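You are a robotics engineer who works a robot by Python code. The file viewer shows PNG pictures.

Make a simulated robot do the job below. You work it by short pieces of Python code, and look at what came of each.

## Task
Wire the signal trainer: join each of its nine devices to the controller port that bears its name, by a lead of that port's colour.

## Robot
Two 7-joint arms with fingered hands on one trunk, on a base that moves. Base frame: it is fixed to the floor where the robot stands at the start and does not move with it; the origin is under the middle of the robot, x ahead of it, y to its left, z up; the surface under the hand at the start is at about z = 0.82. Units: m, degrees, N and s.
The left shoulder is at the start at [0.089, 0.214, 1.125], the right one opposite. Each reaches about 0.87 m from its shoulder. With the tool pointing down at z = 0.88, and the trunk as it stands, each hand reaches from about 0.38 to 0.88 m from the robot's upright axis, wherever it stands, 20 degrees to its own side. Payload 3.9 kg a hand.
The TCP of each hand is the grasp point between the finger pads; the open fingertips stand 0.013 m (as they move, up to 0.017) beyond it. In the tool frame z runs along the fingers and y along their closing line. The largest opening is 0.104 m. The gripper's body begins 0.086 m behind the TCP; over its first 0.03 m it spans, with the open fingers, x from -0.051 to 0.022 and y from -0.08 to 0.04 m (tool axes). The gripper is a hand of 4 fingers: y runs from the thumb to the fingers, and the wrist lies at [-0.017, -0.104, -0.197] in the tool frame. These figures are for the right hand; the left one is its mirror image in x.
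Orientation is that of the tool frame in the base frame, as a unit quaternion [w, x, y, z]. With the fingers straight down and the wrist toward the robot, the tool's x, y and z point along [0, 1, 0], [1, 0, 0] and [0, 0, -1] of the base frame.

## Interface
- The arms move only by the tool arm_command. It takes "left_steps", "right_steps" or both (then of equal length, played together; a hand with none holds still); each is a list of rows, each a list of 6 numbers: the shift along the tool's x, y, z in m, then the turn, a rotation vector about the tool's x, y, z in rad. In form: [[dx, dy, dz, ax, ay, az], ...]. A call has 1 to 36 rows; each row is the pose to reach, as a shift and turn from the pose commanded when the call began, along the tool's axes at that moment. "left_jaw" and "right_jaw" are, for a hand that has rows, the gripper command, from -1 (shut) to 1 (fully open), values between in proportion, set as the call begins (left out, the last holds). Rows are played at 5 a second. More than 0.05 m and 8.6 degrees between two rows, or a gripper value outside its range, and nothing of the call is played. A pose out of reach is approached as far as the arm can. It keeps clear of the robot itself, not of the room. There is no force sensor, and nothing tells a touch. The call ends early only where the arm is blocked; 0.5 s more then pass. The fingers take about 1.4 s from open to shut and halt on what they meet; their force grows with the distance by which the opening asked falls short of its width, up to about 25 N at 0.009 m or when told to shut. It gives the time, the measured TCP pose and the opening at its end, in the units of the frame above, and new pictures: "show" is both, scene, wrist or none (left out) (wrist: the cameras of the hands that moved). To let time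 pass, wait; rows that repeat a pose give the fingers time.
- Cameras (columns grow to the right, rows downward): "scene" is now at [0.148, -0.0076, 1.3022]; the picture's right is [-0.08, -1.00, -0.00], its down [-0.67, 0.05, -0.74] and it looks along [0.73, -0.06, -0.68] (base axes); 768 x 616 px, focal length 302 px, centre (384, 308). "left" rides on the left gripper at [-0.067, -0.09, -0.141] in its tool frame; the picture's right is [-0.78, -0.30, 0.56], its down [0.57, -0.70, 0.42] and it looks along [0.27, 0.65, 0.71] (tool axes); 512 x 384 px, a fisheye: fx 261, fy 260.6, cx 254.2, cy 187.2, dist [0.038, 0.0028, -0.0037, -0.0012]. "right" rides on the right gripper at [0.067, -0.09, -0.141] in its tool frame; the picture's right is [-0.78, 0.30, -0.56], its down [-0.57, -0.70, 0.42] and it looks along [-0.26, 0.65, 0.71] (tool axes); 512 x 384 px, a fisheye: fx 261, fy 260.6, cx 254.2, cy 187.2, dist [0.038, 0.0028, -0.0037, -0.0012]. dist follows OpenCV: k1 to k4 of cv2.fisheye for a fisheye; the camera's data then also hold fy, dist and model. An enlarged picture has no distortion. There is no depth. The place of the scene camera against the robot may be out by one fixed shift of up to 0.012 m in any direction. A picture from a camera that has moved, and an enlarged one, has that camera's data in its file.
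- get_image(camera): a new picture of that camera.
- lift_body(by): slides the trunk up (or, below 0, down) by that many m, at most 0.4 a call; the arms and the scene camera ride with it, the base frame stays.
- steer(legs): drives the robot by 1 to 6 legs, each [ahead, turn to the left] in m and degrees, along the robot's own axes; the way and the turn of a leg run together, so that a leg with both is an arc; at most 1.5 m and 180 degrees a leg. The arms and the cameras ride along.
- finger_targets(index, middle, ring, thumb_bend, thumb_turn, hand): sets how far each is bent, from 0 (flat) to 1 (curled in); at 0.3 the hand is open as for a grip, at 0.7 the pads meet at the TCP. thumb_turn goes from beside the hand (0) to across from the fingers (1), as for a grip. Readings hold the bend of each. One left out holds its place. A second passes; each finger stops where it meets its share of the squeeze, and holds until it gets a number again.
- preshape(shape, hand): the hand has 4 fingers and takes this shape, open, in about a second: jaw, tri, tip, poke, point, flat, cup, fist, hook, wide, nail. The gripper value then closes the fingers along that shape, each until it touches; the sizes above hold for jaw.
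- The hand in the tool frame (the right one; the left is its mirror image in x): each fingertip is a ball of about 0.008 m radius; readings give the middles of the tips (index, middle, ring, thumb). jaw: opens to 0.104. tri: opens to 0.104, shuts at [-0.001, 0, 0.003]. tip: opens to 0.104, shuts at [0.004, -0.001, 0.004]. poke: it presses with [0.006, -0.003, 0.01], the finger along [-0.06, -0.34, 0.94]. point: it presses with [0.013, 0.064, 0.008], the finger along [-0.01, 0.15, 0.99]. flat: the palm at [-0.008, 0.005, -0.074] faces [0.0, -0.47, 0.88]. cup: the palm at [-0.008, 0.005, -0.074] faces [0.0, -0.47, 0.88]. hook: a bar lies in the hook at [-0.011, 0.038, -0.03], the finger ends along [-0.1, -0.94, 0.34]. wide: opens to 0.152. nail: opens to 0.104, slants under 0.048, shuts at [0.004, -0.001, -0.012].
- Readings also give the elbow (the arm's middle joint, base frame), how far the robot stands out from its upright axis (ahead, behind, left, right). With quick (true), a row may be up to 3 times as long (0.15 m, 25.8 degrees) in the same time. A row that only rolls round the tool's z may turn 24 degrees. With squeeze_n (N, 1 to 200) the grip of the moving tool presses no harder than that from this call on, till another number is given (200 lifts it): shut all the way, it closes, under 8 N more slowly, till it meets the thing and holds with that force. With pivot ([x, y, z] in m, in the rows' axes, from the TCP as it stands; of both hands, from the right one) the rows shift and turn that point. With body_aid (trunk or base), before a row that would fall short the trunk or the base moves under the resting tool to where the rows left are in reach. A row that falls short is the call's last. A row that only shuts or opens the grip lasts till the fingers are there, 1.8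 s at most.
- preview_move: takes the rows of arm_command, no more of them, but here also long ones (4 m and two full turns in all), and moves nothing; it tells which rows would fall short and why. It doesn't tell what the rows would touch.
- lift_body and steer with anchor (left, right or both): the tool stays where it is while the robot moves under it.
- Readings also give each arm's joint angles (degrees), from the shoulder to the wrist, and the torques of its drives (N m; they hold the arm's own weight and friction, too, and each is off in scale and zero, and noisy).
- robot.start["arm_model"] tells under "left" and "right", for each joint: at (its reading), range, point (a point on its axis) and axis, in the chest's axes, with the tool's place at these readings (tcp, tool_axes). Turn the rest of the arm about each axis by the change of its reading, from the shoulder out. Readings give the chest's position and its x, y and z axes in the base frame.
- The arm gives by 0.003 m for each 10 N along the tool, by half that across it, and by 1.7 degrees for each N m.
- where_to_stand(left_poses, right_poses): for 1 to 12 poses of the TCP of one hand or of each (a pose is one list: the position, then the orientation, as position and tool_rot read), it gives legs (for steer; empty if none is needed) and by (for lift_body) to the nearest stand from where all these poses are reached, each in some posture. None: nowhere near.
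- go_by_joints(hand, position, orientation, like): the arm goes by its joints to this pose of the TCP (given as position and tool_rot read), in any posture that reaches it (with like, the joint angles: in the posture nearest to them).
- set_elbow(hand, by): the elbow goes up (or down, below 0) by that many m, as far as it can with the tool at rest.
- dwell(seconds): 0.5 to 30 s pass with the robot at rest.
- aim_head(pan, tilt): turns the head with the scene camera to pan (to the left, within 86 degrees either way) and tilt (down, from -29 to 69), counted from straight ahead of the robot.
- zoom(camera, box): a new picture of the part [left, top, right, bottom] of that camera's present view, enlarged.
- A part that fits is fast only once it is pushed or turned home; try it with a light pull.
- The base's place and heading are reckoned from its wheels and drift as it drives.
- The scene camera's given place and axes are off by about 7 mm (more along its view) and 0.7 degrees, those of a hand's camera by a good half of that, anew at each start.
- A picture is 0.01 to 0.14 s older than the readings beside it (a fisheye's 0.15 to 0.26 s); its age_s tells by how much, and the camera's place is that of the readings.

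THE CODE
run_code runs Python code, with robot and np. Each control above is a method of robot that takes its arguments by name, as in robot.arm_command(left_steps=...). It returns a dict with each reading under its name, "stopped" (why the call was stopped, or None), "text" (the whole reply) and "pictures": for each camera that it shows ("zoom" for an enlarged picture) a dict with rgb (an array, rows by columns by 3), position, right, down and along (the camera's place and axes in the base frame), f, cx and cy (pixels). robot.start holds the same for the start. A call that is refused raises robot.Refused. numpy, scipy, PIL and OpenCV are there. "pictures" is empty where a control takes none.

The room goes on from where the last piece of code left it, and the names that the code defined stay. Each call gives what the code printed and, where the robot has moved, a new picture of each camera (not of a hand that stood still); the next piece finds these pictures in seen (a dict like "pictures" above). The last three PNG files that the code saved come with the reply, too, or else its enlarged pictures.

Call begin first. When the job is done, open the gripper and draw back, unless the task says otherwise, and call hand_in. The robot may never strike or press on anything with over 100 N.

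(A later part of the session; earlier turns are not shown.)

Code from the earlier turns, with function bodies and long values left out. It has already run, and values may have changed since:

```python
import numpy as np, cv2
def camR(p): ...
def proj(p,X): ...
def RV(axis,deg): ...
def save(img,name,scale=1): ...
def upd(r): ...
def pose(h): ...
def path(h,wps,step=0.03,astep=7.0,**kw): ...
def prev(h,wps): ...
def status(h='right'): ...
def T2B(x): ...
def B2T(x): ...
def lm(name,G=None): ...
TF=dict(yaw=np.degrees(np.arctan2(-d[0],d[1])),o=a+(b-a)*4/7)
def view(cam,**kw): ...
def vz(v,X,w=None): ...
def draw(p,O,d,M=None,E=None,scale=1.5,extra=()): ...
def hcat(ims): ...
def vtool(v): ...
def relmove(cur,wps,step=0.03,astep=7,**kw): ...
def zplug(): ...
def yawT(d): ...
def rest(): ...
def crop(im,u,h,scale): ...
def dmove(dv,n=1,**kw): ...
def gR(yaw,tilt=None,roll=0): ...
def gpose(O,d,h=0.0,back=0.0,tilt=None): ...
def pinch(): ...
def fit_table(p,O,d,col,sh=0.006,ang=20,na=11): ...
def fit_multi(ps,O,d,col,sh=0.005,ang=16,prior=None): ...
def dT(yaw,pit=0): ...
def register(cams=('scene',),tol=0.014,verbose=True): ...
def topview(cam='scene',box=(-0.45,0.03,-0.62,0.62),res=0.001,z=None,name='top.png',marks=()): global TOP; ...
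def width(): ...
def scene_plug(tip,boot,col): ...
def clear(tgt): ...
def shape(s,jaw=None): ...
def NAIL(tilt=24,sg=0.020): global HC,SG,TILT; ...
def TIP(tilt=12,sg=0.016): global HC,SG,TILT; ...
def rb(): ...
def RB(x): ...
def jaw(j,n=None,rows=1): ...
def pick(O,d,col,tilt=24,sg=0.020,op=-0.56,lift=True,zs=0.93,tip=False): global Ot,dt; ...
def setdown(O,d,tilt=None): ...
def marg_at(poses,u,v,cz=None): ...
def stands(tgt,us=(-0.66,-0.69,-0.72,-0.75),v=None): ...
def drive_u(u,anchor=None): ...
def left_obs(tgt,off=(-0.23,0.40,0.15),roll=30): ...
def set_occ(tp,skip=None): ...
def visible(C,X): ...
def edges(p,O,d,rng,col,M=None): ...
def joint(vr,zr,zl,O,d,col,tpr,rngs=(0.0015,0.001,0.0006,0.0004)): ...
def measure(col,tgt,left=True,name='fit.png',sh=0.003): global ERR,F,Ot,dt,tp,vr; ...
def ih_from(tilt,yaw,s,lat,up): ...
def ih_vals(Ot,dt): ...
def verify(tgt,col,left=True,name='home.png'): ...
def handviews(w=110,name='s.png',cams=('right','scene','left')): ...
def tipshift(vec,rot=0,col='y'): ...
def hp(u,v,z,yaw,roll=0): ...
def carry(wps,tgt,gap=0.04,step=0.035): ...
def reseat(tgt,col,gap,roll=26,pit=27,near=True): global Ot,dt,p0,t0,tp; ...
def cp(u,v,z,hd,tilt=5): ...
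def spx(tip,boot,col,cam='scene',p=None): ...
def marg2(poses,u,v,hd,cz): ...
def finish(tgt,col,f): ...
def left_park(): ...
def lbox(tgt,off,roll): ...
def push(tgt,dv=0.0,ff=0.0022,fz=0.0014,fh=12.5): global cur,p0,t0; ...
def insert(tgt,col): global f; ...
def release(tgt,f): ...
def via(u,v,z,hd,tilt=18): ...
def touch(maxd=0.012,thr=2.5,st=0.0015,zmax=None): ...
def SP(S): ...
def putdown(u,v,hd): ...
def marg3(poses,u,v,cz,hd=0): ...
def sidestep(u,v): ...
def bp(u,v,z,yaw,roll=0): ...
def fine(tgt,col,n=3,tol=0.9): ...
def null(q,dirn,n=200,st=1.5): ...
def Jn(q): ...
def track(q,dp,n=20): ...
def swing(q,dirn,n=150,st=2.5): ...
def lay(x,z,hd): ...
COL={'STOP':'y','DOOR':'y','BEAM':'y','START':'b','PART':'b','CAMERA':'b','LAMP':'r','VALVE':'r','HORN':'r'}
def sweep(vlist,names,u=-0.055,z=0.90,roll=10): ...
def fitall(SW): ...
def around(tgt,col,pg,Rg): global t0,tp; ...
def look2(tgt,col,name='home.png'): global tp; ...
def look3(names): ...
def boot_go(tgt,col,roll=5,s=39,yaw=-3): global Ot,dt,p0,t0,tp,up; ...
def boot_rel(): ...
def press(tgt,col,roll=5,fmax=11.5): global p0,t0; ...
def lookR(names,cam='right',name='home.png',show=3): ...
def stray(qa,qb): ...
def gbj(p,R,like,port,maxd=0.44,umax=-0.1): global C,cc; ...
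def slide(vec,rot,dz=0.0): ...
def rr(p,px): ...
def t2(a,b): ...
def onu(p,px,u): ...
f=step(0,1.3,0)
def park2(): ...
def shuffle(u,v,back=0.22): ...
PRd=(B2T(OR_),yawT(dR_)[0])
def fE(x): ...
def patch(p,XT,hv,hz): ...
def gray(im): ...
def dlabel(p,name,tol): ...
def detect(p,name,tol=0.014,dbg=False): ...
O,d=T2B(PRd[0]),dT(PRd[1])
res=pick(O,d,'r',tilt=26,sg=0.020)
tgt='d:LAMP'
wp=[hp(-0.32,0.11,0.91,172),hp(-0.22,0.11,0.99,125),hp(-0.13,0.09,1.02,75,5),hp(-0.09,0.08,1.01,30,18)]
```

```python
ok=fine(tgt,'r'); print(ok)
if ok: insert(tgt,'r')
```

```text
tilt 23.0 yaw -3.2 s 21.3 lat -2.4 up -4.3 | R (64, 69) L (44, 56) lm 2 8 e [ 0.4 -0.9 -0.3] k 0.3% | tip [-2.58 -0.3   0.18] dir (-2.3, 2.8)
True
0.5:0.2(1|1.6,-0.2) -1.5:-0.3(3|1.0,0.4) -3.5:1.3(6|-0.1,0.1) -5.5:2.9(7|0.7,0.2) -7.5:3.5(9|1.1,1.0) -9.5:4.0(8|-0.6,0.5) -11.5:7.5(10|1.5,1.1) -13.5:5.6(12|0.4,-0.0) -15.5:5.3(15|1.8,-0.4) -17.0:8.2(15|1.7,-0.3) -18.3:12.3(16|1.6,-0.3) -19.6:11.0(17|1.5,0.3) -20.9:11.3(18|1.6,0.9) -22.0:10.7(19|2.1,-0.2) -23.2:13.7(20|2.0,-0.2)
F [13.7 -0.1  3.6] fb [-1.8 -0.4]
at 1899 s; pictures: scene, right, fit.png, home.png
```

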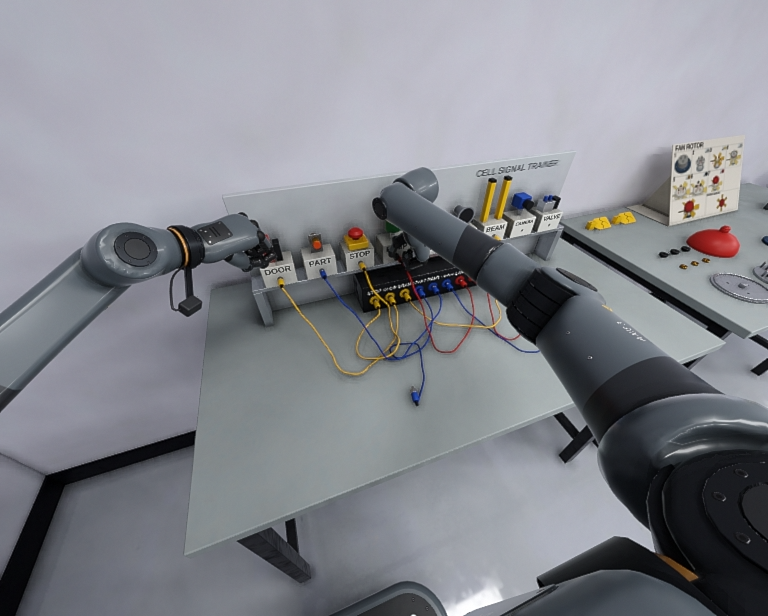

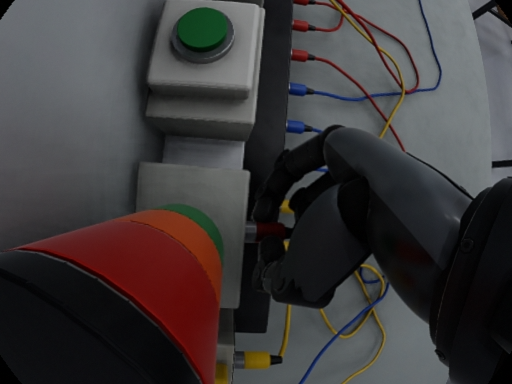

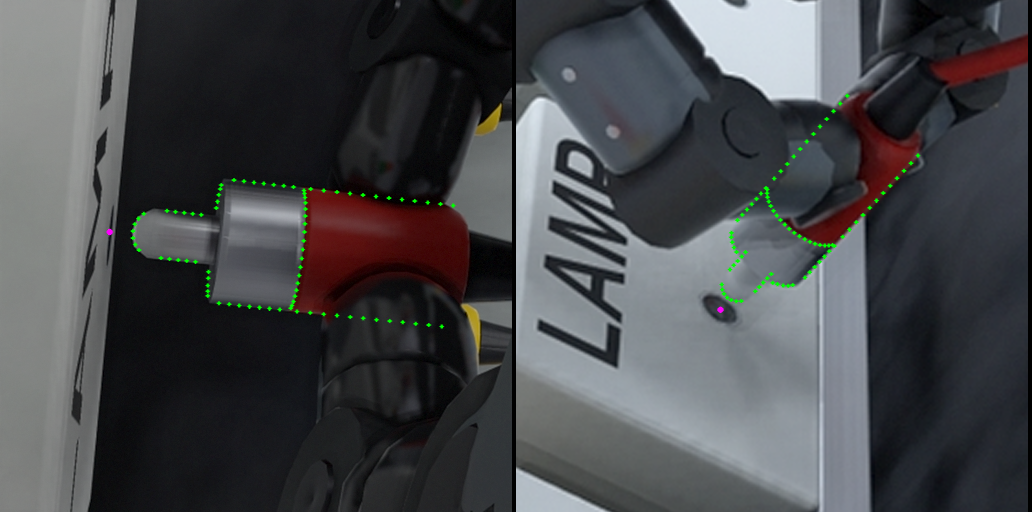

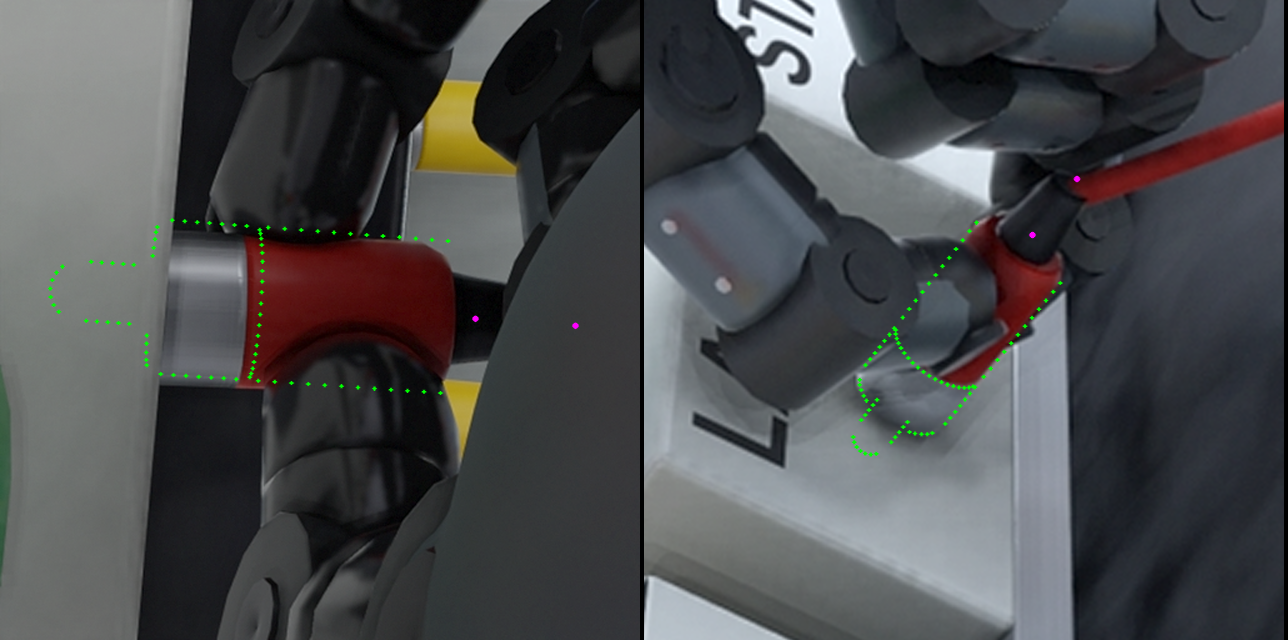

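```python
release(tgt,f); verify(tgt,'r')
def look4(names,cams=('right','left','scene'),name='s.png'):
    Vs=[view(c) for c in cams]; ims=[]; print('lm',[len(v['obs']) for v in Vs])
    for n in names:
        O=T2B(lm(n)); c=O-dT(0)*0.015; zs=[]
        for v in Vs:
            uv=proj(v['pic'],c); H,W=v['pic']['rgb'].shape[:2]
            if 15<uv[0]<W-15 and 15<uv[1]<H-15 and (camR(v['pic']).T@(c-v['pic']['position']))[2]>0: zs.append(vz(v,c))
        Fq=fit_multi(zs,O,dT(0),COL[n[2:]],sh=0.002,ang=7)
        print(n,len(zs),((B2T(Fq['O'])-lm(n))*1000).round(2),yawT(Fq['d']),Fq['inl'])
        ims.append(np.vstack([crop(draw(z,O,dT(0),scale=2 if z['rgb'].shape[1]>600 else 1),proj(z,c),128*1.5,2 if z['rgb'].shape[1]>600 else 1)[:384,:384] for z in zs[:2]]))
    try: save(hcat(ims),name)
    except Exception as e: print(e)
look4(['d:STOP','d:PART','d:DOOR'],cams=('left','scene'))
```

```text
eased [ 2.9 -0.   1.5]
VERIFY d:LAMP [ 1.18 -0.31  0.17] (1.6, 0.5) 86 109
lm [14, 14]
d:STOP 2 [-0.28  0.07  0.34] (0.2, 1.2) 125
Traceback (most recent call last):
  File "code275", line 14, in <module>
    look4(['d:STOP','d:PART','d:DOOR'],cams=('left','scene'))
    ~~~~~^^^^^^^^^^^^^^^^^^^^^^^^^^^^^^^^^^^^^^^^^^^^^^^^^^^^
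  File "code275", line 11, in look4
    ims.append(np.vstack([crop(draw(z,O,dT(0),scale=2 if z['rgb'].shape[1]>600 else 1),proj(z,c),128*1.5,2 if z['rgb'].shape[1]>600 else 1)[:384,:384] for z in zs[:2]]))
                          ~~~~^^^^^^^^^^^^^^^^^^^^^^^^^^^^^^^^^^^^^^^^^^^^^^^^^^^^^^^^^^^^^^^^^^^^^^^^^^^^^^^^^^^^^^^^^^^^^^^^^^^^^^^^^^^^^
  File "code22", line 8, in crop
    u=u*scale; x=int(np.clip(u[0]-h,0,im.shape[1]-2*h)); y=int(np.clip(u[1]-h,0,im.shape[0]-2*h)); return im[y:y+2*h,x:x+2*h]
                                                                                                          ~~^^^^^^^^^^^^^^^^^
TypeError: slice indices must be integers or None or have an __index__ method
at 1904 s; pictures: scene, right, home.png
```

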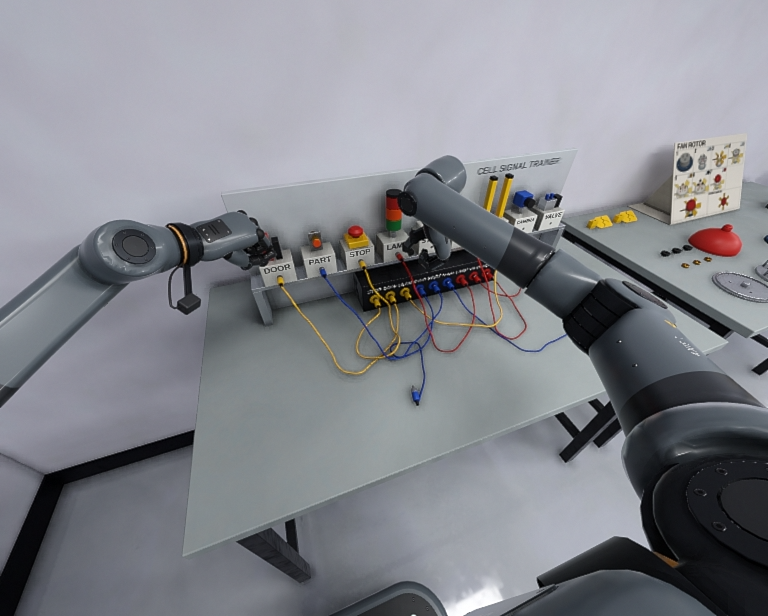

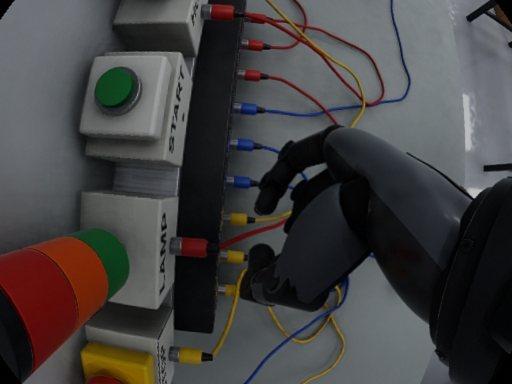

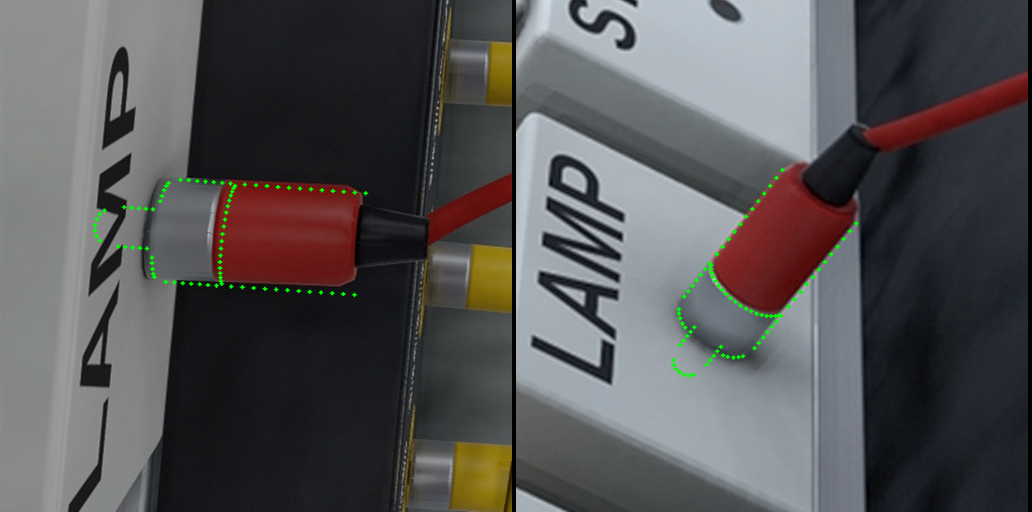

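```python
def look4(names,cams=('right','left','scene'),name='s.png'):
    Vs=[view(c) for c in cams]; ims=[]; print('lm',[len(v['obs']) for v in Vs]); out={}
    for n in names:
        O=T2B(lm(n)); c=O-dT(0)*0.015; zs=[]
        for v in Vs:
            uv=proj(v['pic'],c); H,W=v['pic']['rgb'].shape[:2]
            if 15<uv[0]<W-15 and 15<uv[1]<H-15 and (camR(v['pic']).T@(c-v['pic']['position']))[2]>0: zs.append(vz(v,c))
        Fq=fit_multi(zs,O,dT(0),COL[n[2:]],sh=0.002,ang=7); out[n]=Fq
        print(n,len(zs),((B2T(Fq['O'])-lm(n))*1000).round(2),yawT(Fq['d']),Fq['inl'])
        col=[]
        for z in zs[:2]:
            sc=float(np.clip(360/(0.06*z['f']/np.linalg.norm(c-z['position'])),0.7,3)); col.append(cv2.resize(crop(draw(z,O,dT(0),scale=sc),proj(z,c),170,sc),(340,340)))
        while len(col)<2: col.append(np.zeros((340,340,3),np.uint8))
        ims.append(np.vstack(col))
    save(hcat(ims),name); return out
_=look4(['d:LAMP','d:STOP','d:PART','d:DOOR'],cams=('left','scene'))
_=look4(['p:BEAM','p:DOOR','p:STOP'],cams=('left','scene'),name='a.png')
```

```text
lm [14, 14]
d:LAMP 2 [-0.33  0.04  0.3 ] (1.5, 0.9) 123
d:STOP 2 [-0.26  0.08  0.36] (0.2, 1.3) 121
d:PART 2 [-0.14 -0.2   0.17] (1.8, 1.3) 119
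d:DOOR 2 [-0.31 -0.27 -0.  ] (-0.3, -0.7) 124
lm [14, 14]
p:BEAM 2 [-0.27 -0.19 -0.2 ] (0.9, 1.1) 121
p:DOOR 2 [-0.53  0.22  0.12] (-1.6, 0.9) 119
p:STOP 2 [-0.75 -0.15 -0.41] (-2.3, 1.2) 120
at 1904 s; pictures: s.png, a.png
```

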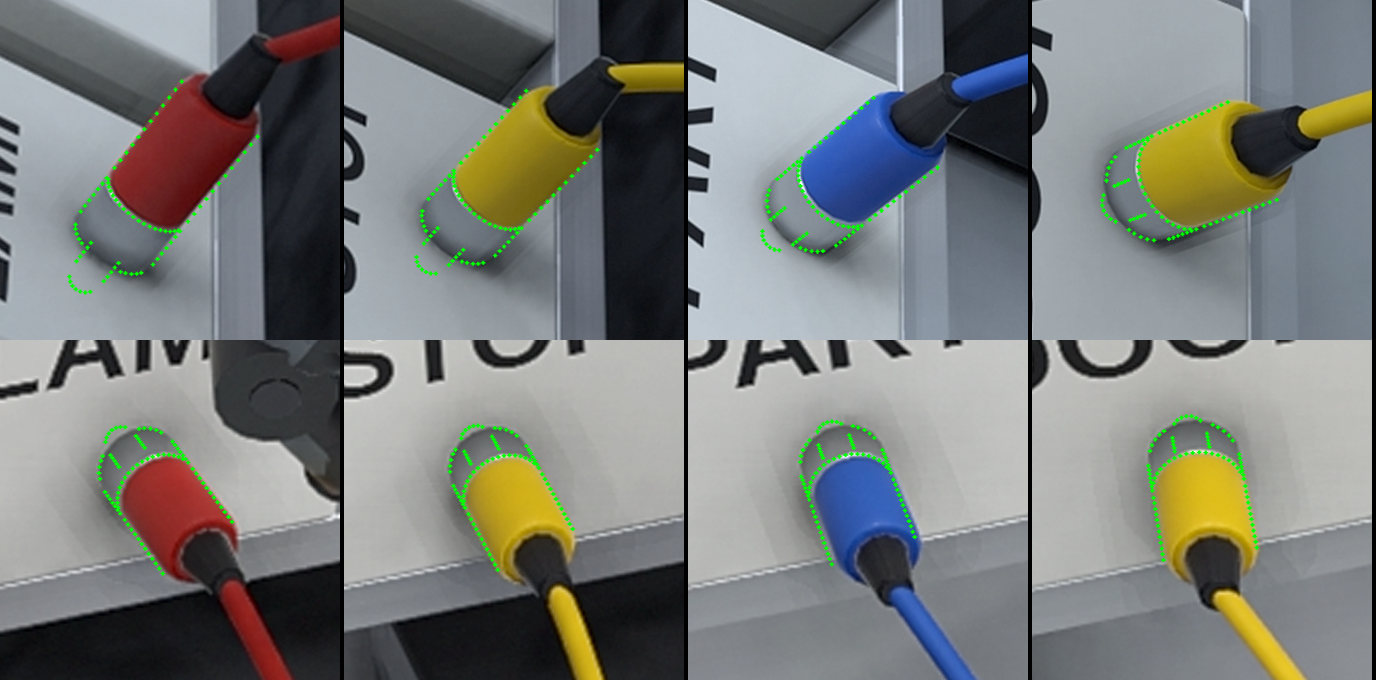

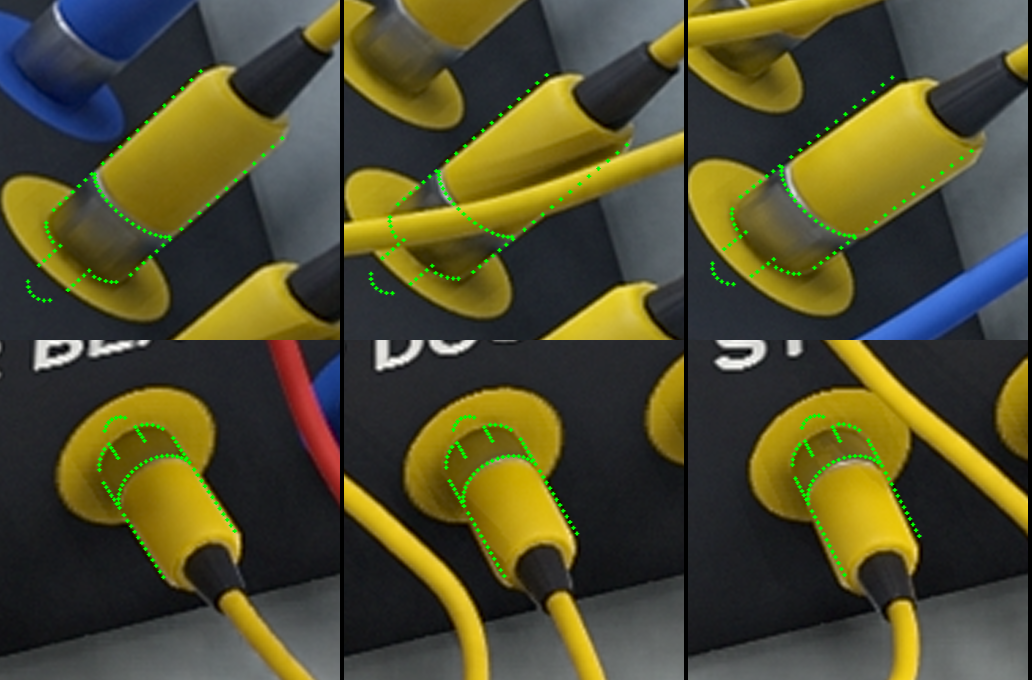

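```python
dmove([0,0,0.02]-dT(0)*0.04,2); left_park()
via(-0.17,-0.08,1.03,50,15); upd(robot.lift_body(by=-0.07,anchor='right')); rest(); status()
topview(box=(-0.42,0.02,-0.55,0.45),res=0.0008)
ob=scene_plug((340,355),(329,414),'b'); O,d=ob[0],ob[1]
TIP(8,0.008)
print(prev('right',[(T2B((-0.25,0.12,0.97)),gR(TF['yaw']+25,8)),gpose(O,d,0.08),gpose(O,d,0.0)])[:400])
```

```text
right p [0.6636, -0.2698, 1.0307] q [-0.051, 0.978, 0.165, 0.12] w 0.0227 J [16.6, 103.4, -13.6, 113.0, 71.1, -69.7, 90.6] elbow [0.2221, -0.1748, 1.1988] chest [0.2526, 0.3423, 1.129]
scene plug [-0.2742  0.1806  0.826 ] (-11.2, 0.0) 73 78 82
right hand would fall short: row 3, 4, 5 (row 3: joint 6, 7 at its end (1 is at the shoulder); short by 0.005 m and 2.0 degrees; another posture of the arm reaches the last pose; with body_aid the robot looks for a place from which the rows are in reach)
right fingertips at the last pose, as now bent (base frame): [[0.615, -0.004, 0.847], [0.611, 0.028, 0.878], [0.598, 0.044, 0.883], [0.634, 0.03,
at 1912 s; pictures: scene, right, left, top.png
```

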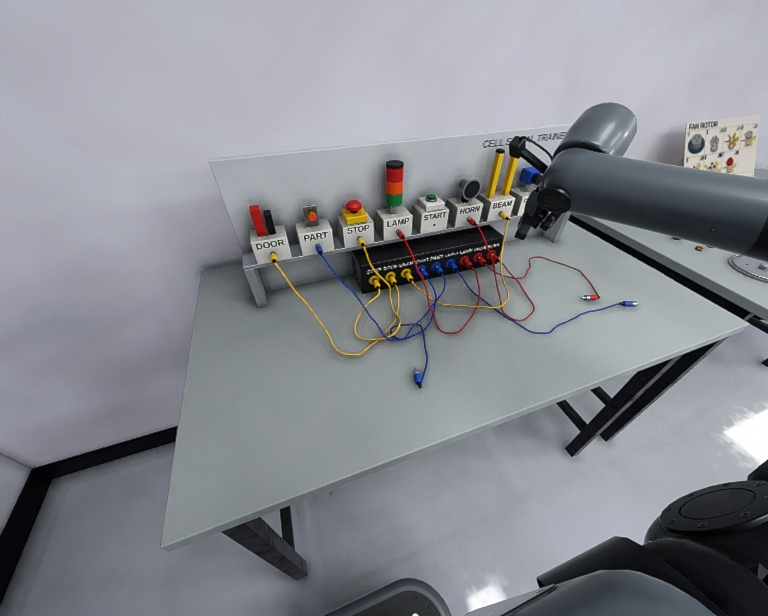

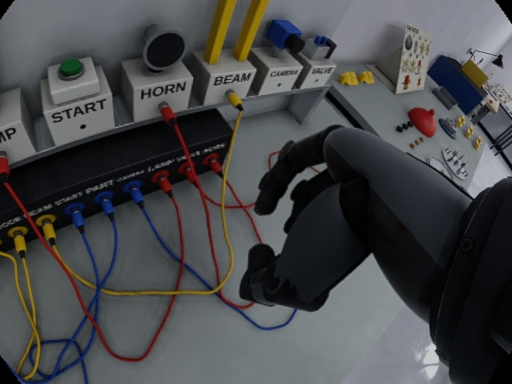

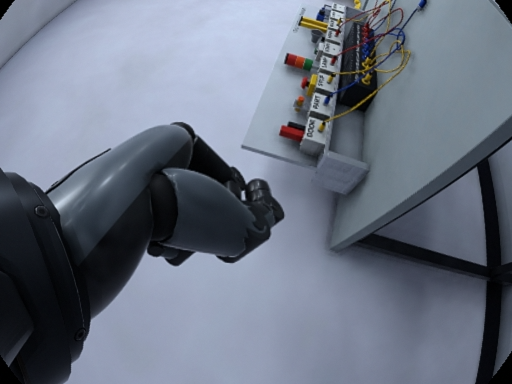

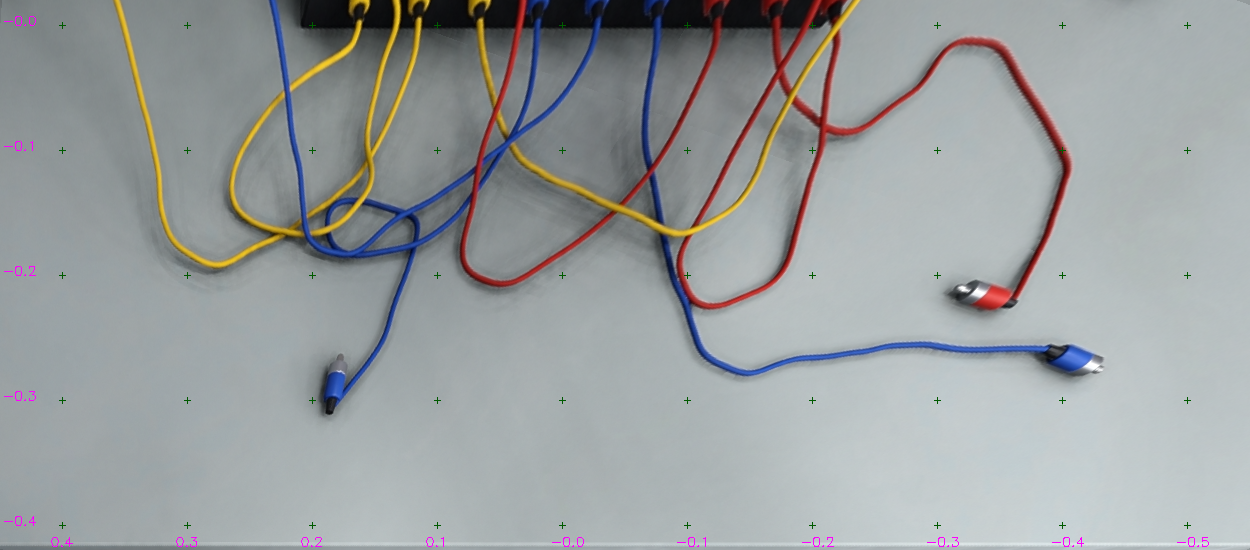

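```python
bu,bv=rb()[:2]
for (u,v) in [(-0.27,0.2),(-0.31,0.2),(-0.31,0.12)]:
    NAIL(25,0.0205); print((u,v),' '.join('%d:%d'%(hd,marg3([gpose(T2B((u,v,0.826)),dT(hd),h) for h in (0.08,0)],bu,bv,1.125)[0]) for hd in range(60,170,20)))
TIP(0,0.0)
X=O-d*0.007; hd0=yawT(d)[0]+180
wp=[(T2B((-0.27,0.05,0.98)),gR(TF['yaw']+120,5)),gpose(X,dT(hd0),0.09),gpose(X,dT(hd0),0.0)]+[gpose(X,dT(hd0+a),0.0) for a in (40,80,110,130,150)]
for k in (3,5,6,7,8): print(k,prev('right',wp[:k])[:160].split('\n')[0])
```

```text
(-0.27, 0.2) 60:1 80:12 100:3 120:11 140:21 160:30
(-0.31, 0.2) 60:-1 80:-1 100:0 120:4 140:13 160:22
(-0.31, 0.12) 60:-1 80:10 100:8 120:11 140:22 160:30
3 every row is in reach
5 right hand would fall short: row 10 (row 10: joint 6, 7 at its end (1 is at the shoulder); short by 0.001 m and 123.0 degrees; another posture of the arm reache
6 right hand would fall short: row 10, 11, 12 (row 10: joint 6, 7 at its end (1 is at the shoulder); short by 0.001 m and 123.0 degrees; another posture of the ar
7 right hand would fall short: row 10, 11, 12, 13 (row 10: joint 6, 7 at its end (1 is at the shoulder); short by 0.001 m and 123.0 degrees; another posture of th
8 right hand would fall short: row 10, 11, 12, 13, 14 (row 10: joint 6, 7 at its end (1 is at the shoulder); short by 0.001 m and 123.0 degrees; another posture o
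at 1912 s; pictures: scene
```

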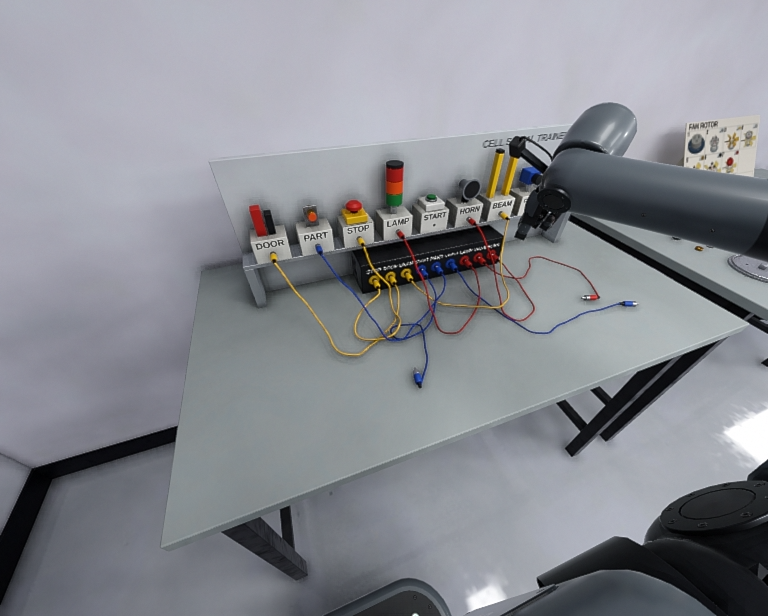

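```python
path('right',wp[:2],step=0.035,astep=8); shape('tip',-0.60); path('right',[gpose(X,dT(hd0),0.03)],step=0.02); rest(); status()
vr=view('right'); tp=vtool(vr); z=vz(vr,O-d*0.015); F=fit_table(z,O,d,'b',0.005,12,11); O,d=F['O'],F['d']; print(B2T(O),yawT(d),F['inl'],F['n']); save(draw(z,O,d,scale=1),'pick.png')
X=O-d*0.007; hd0=yawT(d)[0]+180
wp=[gpose(X,dT(hd0+a),0.0) for a in (0,40,80,110,130,150)]
for k in (3,4,5,6): print(k,prev('right',wp[:k])[:160].split('\n')[0])
```

```text
right p [0.6309, 0.0088, 0.8634] q [-0.001, 0.356, 0.934, 0.013] w 0.0214 J [35.1, 96.2, -46.7, 132.4, 103.6, -38.9, -25.1] elbow [0.2461, -0.1818, 1.1649] chest [0.2529, 0.341, 1.1266]
[-0.2737  0.1811  0.8258] (-11.5, 0.5) 57 61
3 every row is in reach
4 every row is in reach
5 every row is in reach
6 every row is in reach
at 1921 s; pictures: scene, right, pick.png
```

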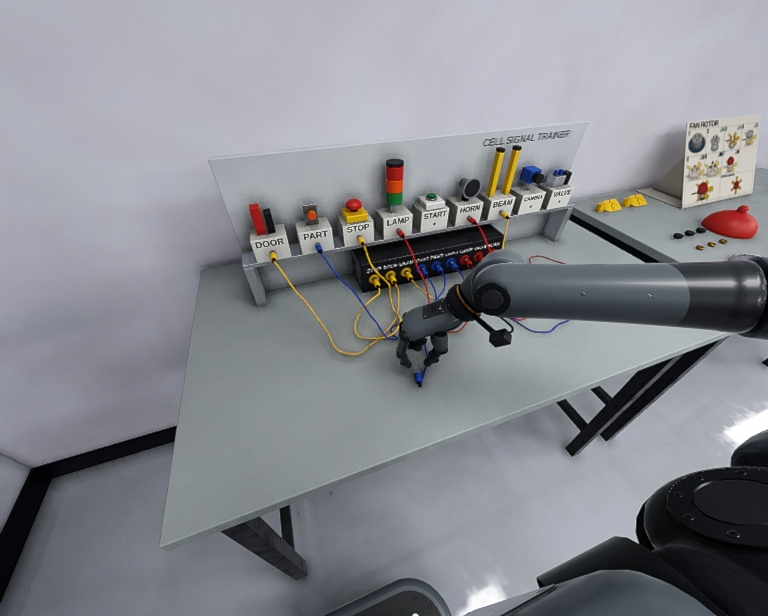

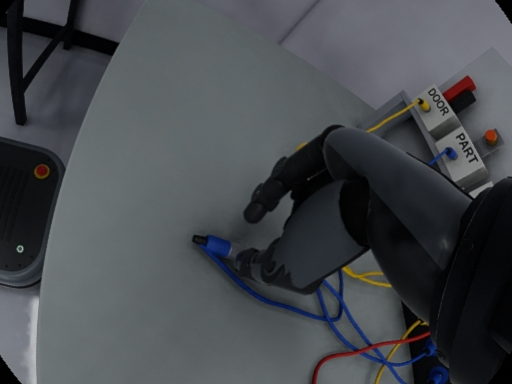

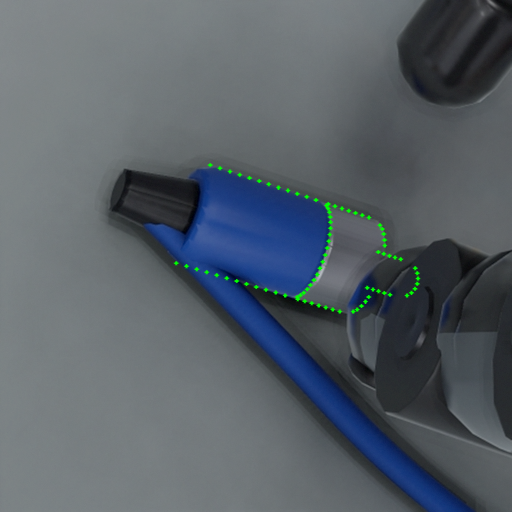

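```python
X=O-d*0.0045+RV([0,0,1],90)@d*0.001
jaw(-0.63); relmove(tp,[gpose(X,dT(hd0),0.012),gpose(X,dT(hd0),0.003)],step=0.006); rest()
f=touch(thr=2.4,st=0.0012); pz=pinch(); print(f.round(1),'above axis %.1f'%((pz[2]-zplug())*1000))
jaw(-1,6,2); jaw(-1,15); rest(); print(width()); handviews(cams=('right','scene'),name='a.png')
bt=B2T(O-d*0.0395); r0=B2T(X)-bt
if width()>20:
    r1=RV([0,0,1],40)@r0; slide((r1-r0)[:2],40,0.001); handviews(cams=('right','scene'))
```

```text
[ 2.9  0.5 -3.2] above axis 7.7
23.4
w 22.7
at 1930 s; pictures: scene, right, a.png, s.png
```

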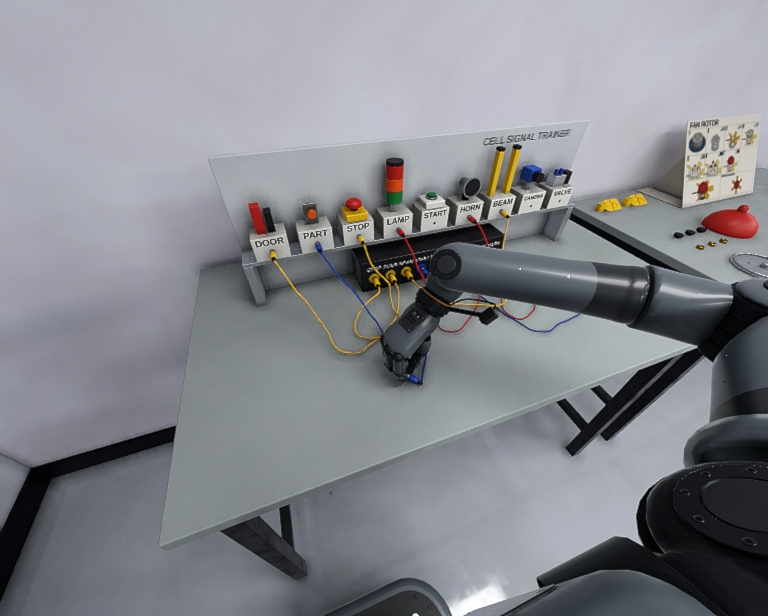

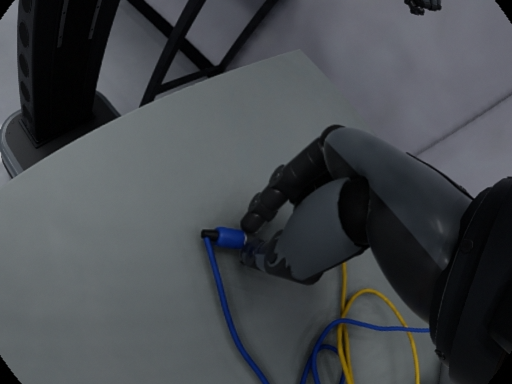

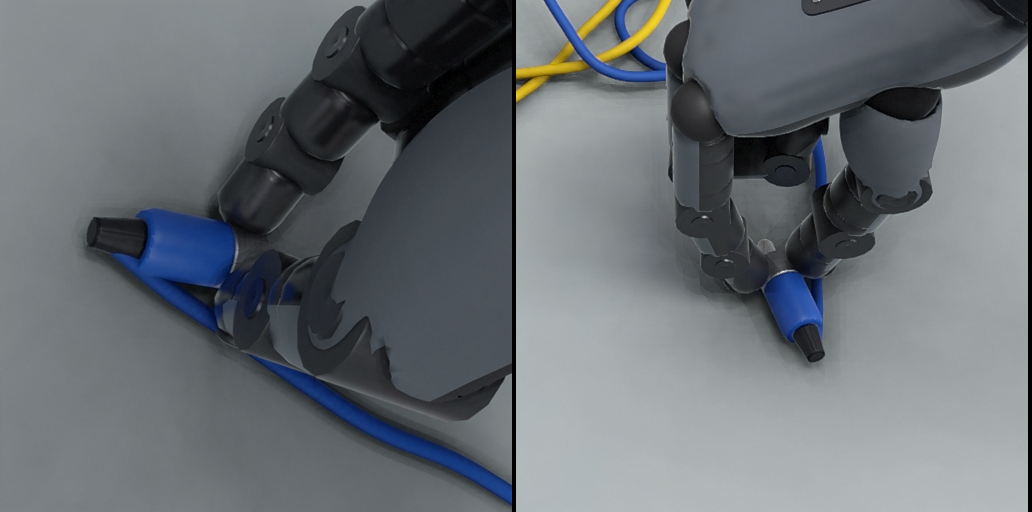

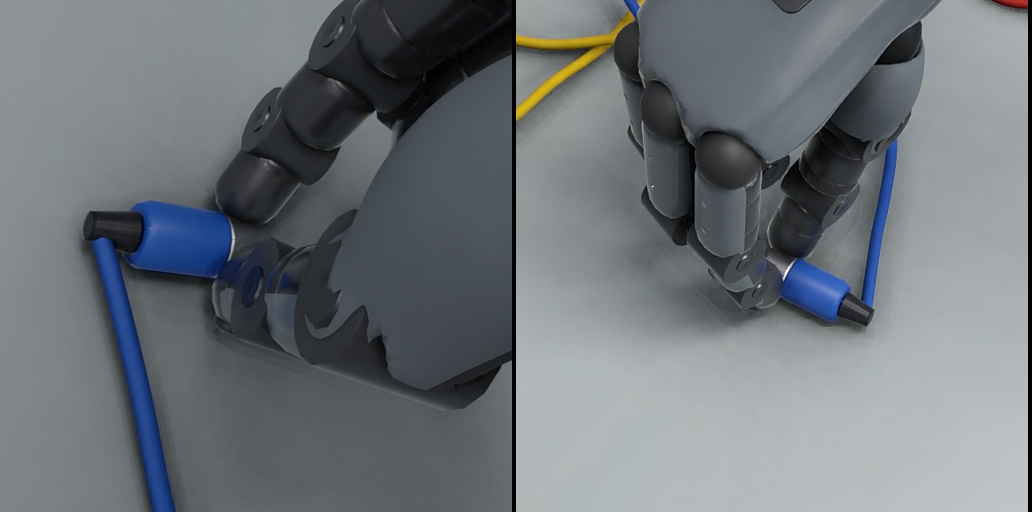

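```python
jaw(-0.6); dmove([0,0,0.001]); dmove(dT(hd0+40)*0.010,2); rest()
f=touch(thr=2.4,st=0.0012); pz=pinch(); print(f.round(1),'above axis %.1f'%((pz[2]-zplug())*1000))
jaw(-1,6,2); jaw(-1,20); rest(); print(width())
if width()>22:
    slide((-0.008,0.008),50,0.002); slide((0.0,-0.005),55); status()
    dmove([0,0,-0.001]); jaw(-0.56); dmove([0,0,0.015],2); dmove([0,0,0.06],3); rest()
```

```text
[ 0.1  0.5 -3.8] above axis 4.8
22.7
w 21.4
w 21.9
right p [0.6162, 0.0409, 0.8351] q [0.01, 0.782, -0.623, -0.008] w 0.0066 J [73.1, 57.3, -80.0, 110.4, 108.4, -107.4, -139.5] elbow [0.4557, -0.1253, 1.1343] chest [0.2513, 0.3409, 1.1309]
at 1949 s; pictures: scene, right
```

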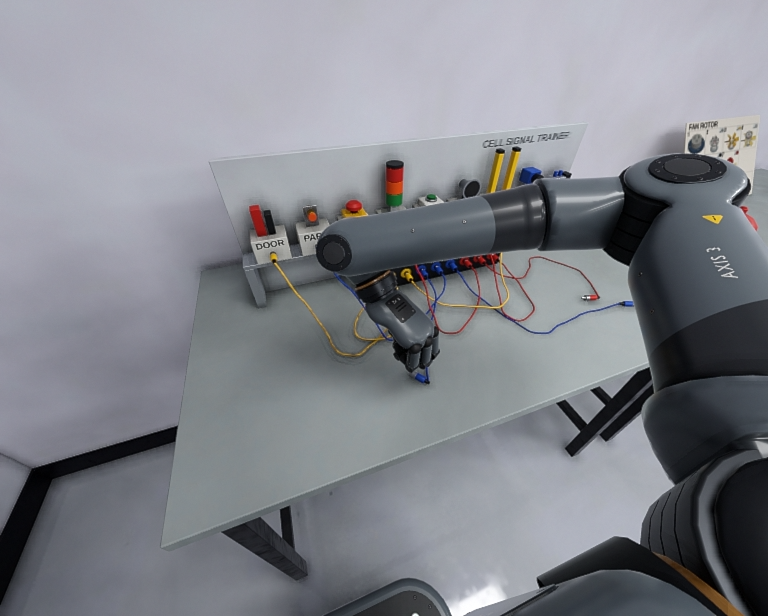

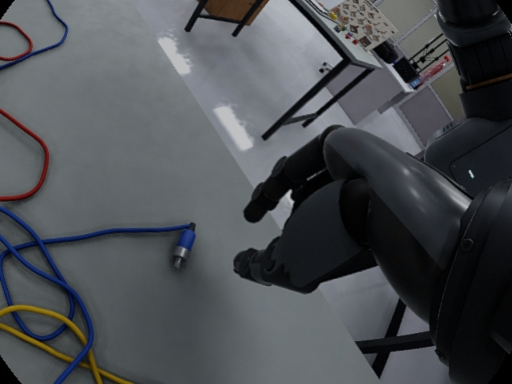

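```python
p,R=pose('right'); t=B2T(p)
path('right',[(T2B((t[0],t[1]-0.04,0.95)),gR(TF['yaw']+240,0)),(T2B((t[0],t[1]-0.12,0.97)),gR(TF['yaw']+170,0)),(T2B((-0.27,-0.05,0.99)),gR(TF['yaw']+130,8))],step=0.035,astep=8); rest(); status()
topview(box=(-0.42,0.02,-0.15,0.45),res=0.0005)
```

```text
right p [0.5762, -0.2151, 0.9897] q [-0.059, 0.645, 0.76, 0.041] w 0.0205 J [78.9, 122.0, -82.7, 114.0, 129.6, -51.8, -23.5] elbow [0.1606, -0.1433, 1.2368] chest [0.2525, 0.3411, 1.1247]
at 1956 s; pictures: scene, right, top.png
```

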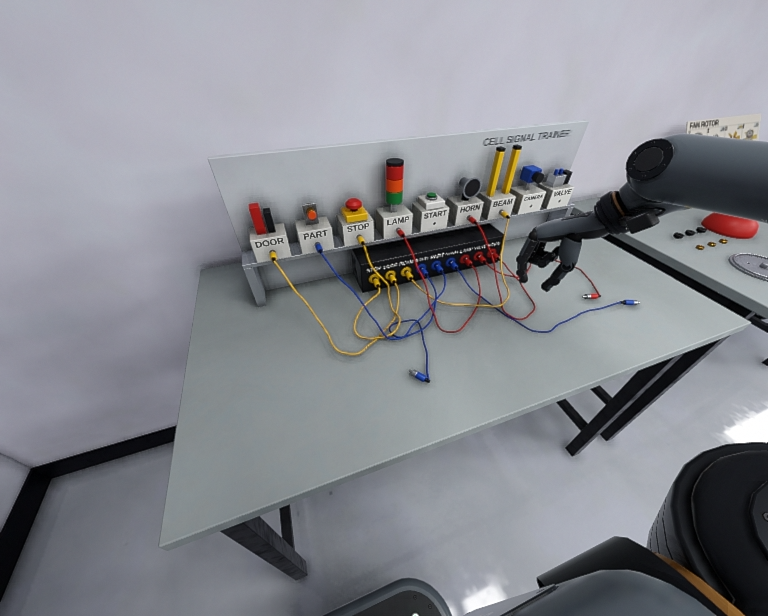

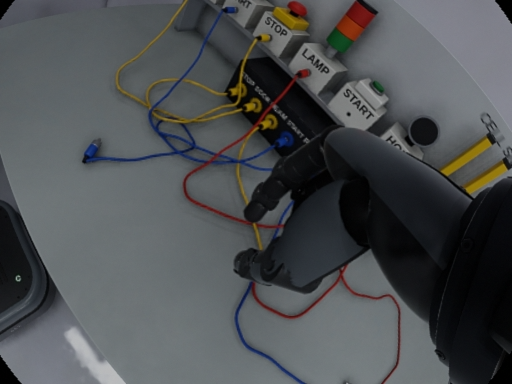

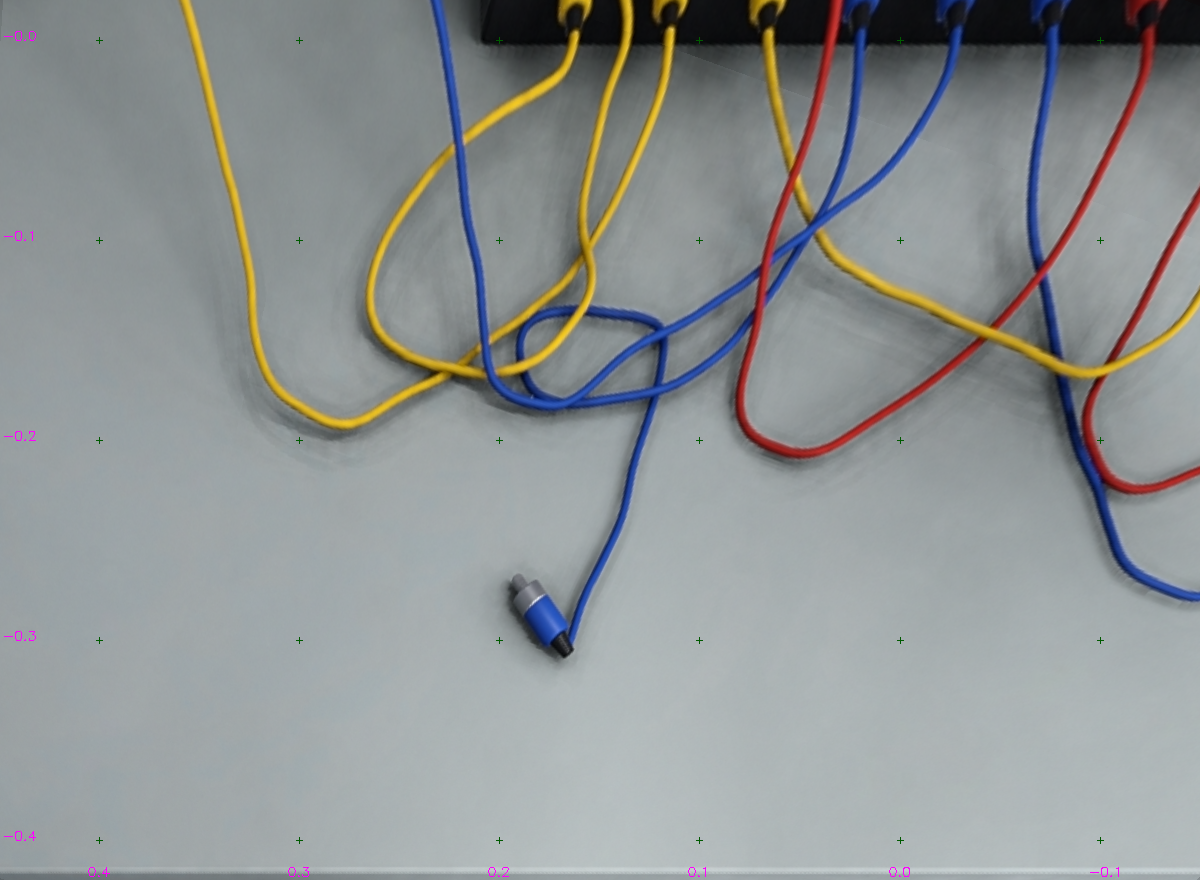

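```python
ob=scene_plug((516,576),(568,656),'b'); O,d=ob[0],ob[1]
TIP(0,0.0); hd0=yawT(d)[0]+180; X=O-d*0.011
path('right',[(T2B((-0.28,0.10,0.96)),gR(TF['yaw']+170,0)),gpose(X,dT(hd0),0.08),gpose(X,dT(hd0),0.03)],step=0.035,astep=8); rest(); status()
vr=view('right'); tp=vtool(vr); z=vz(vr,O-d*0.015); F=fit_table(z,O,d,'b',0.005,12,11); O,d=F['O'],F['d']; print(B2T(O),yawT(d),F['inl'],F['n']); save(draw(z,O,d,scale=1),'pick.png')
X=O-d*0.011; hd0=yawT(d)[0]+180
relmove(tp,[gpose(X,dT(hd0),0.012),gpose(X,dT(hd0),0.003)],step=0.006); rest()
f=touch(thr=2.4,st=0.0012); pz=pinch(); print(f.round(1),'above axis %.1f'%((pz[2]-zplug())*1000))
jaw(-1,6,2); jaw(-1,20); rest(); print(width()); handviews(cams=('right','scene'),name='a.png')
```

```text
scene plug [-0.2772  0.1887  0.8259] (35.0, -0.0) 81 84 93
right p [0.6268, 0.013, 0.8639] q [-0.004, -0.038, 0.999, 0.009] w 0.0205 J [81.6, 84.9, -90.0, 113.7, 136.4, -61.8, -82.8] elbow [0.3404, -0.1726, 1.1964] chest [0.2526, 0.341, 1.125]
[-0.2762  0.1899  0.8272] (36.1, -2.8) 48 54
[ 0.5  0.8 -3.9] above axis 5.9
23.3
at 1966 s; pictures: scene, right, pick.png, a.png
```

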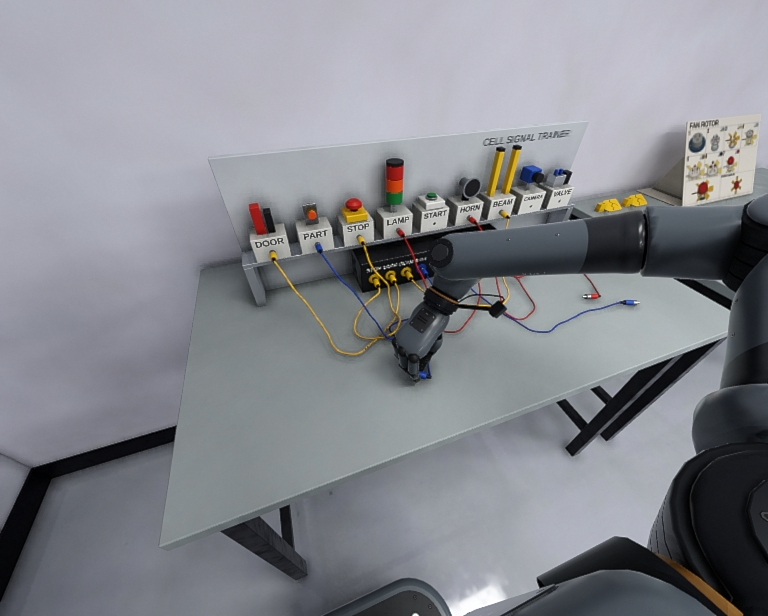

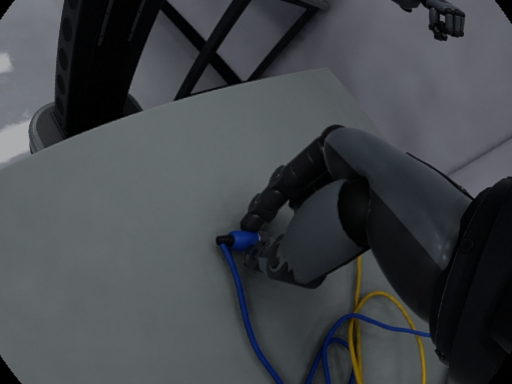

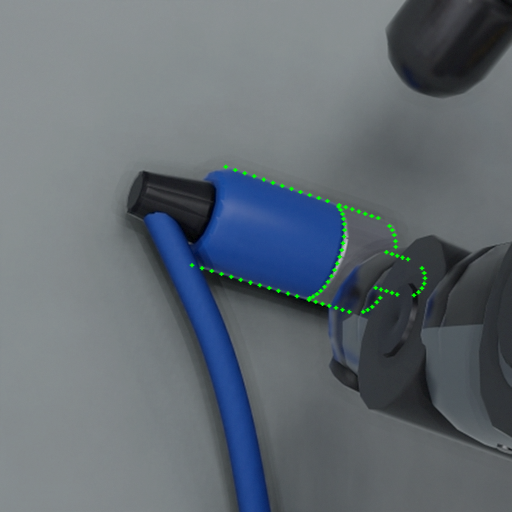

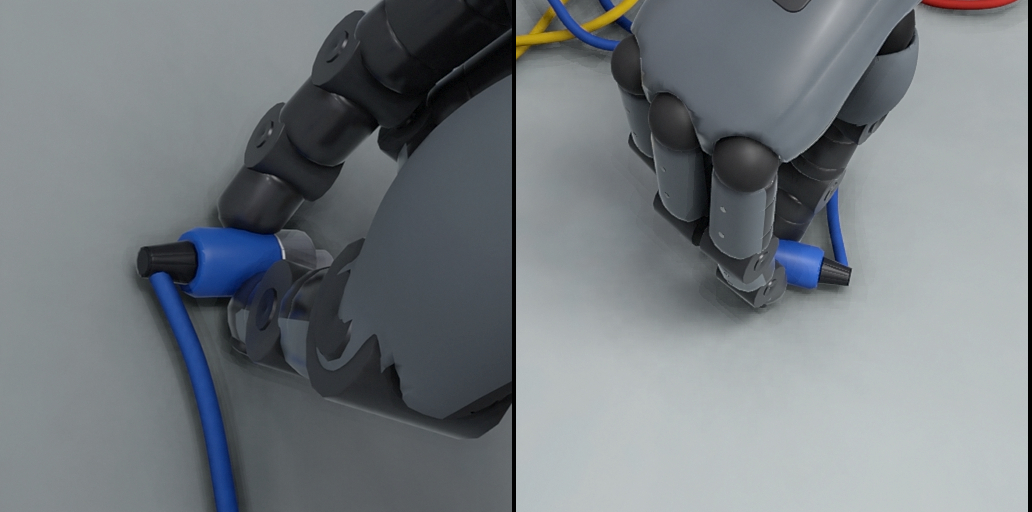

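```python
slide((-0.018,0.008),45,0.001); handviews(cams=('right','scene'),name='a.png')
slide((-0.012,-0.005),50,0.0); handviews(cams=('right','scene')); status()
```

```text
w 23.5
w 22.8
right p [0.5921, 0.0266, 0.8352] q [0.012, 0.769, -0.639, -0.003] w 0.0057 J [82.4, 62.4, -91.9, 115.3, 112.8, -99.1, -139.8] elbow [0.4413, -0.132, 1.1764] chest [0.251, 0.3415, 1.1307]
at 1972 s; pictures: scene, right, a.png, s.png
```

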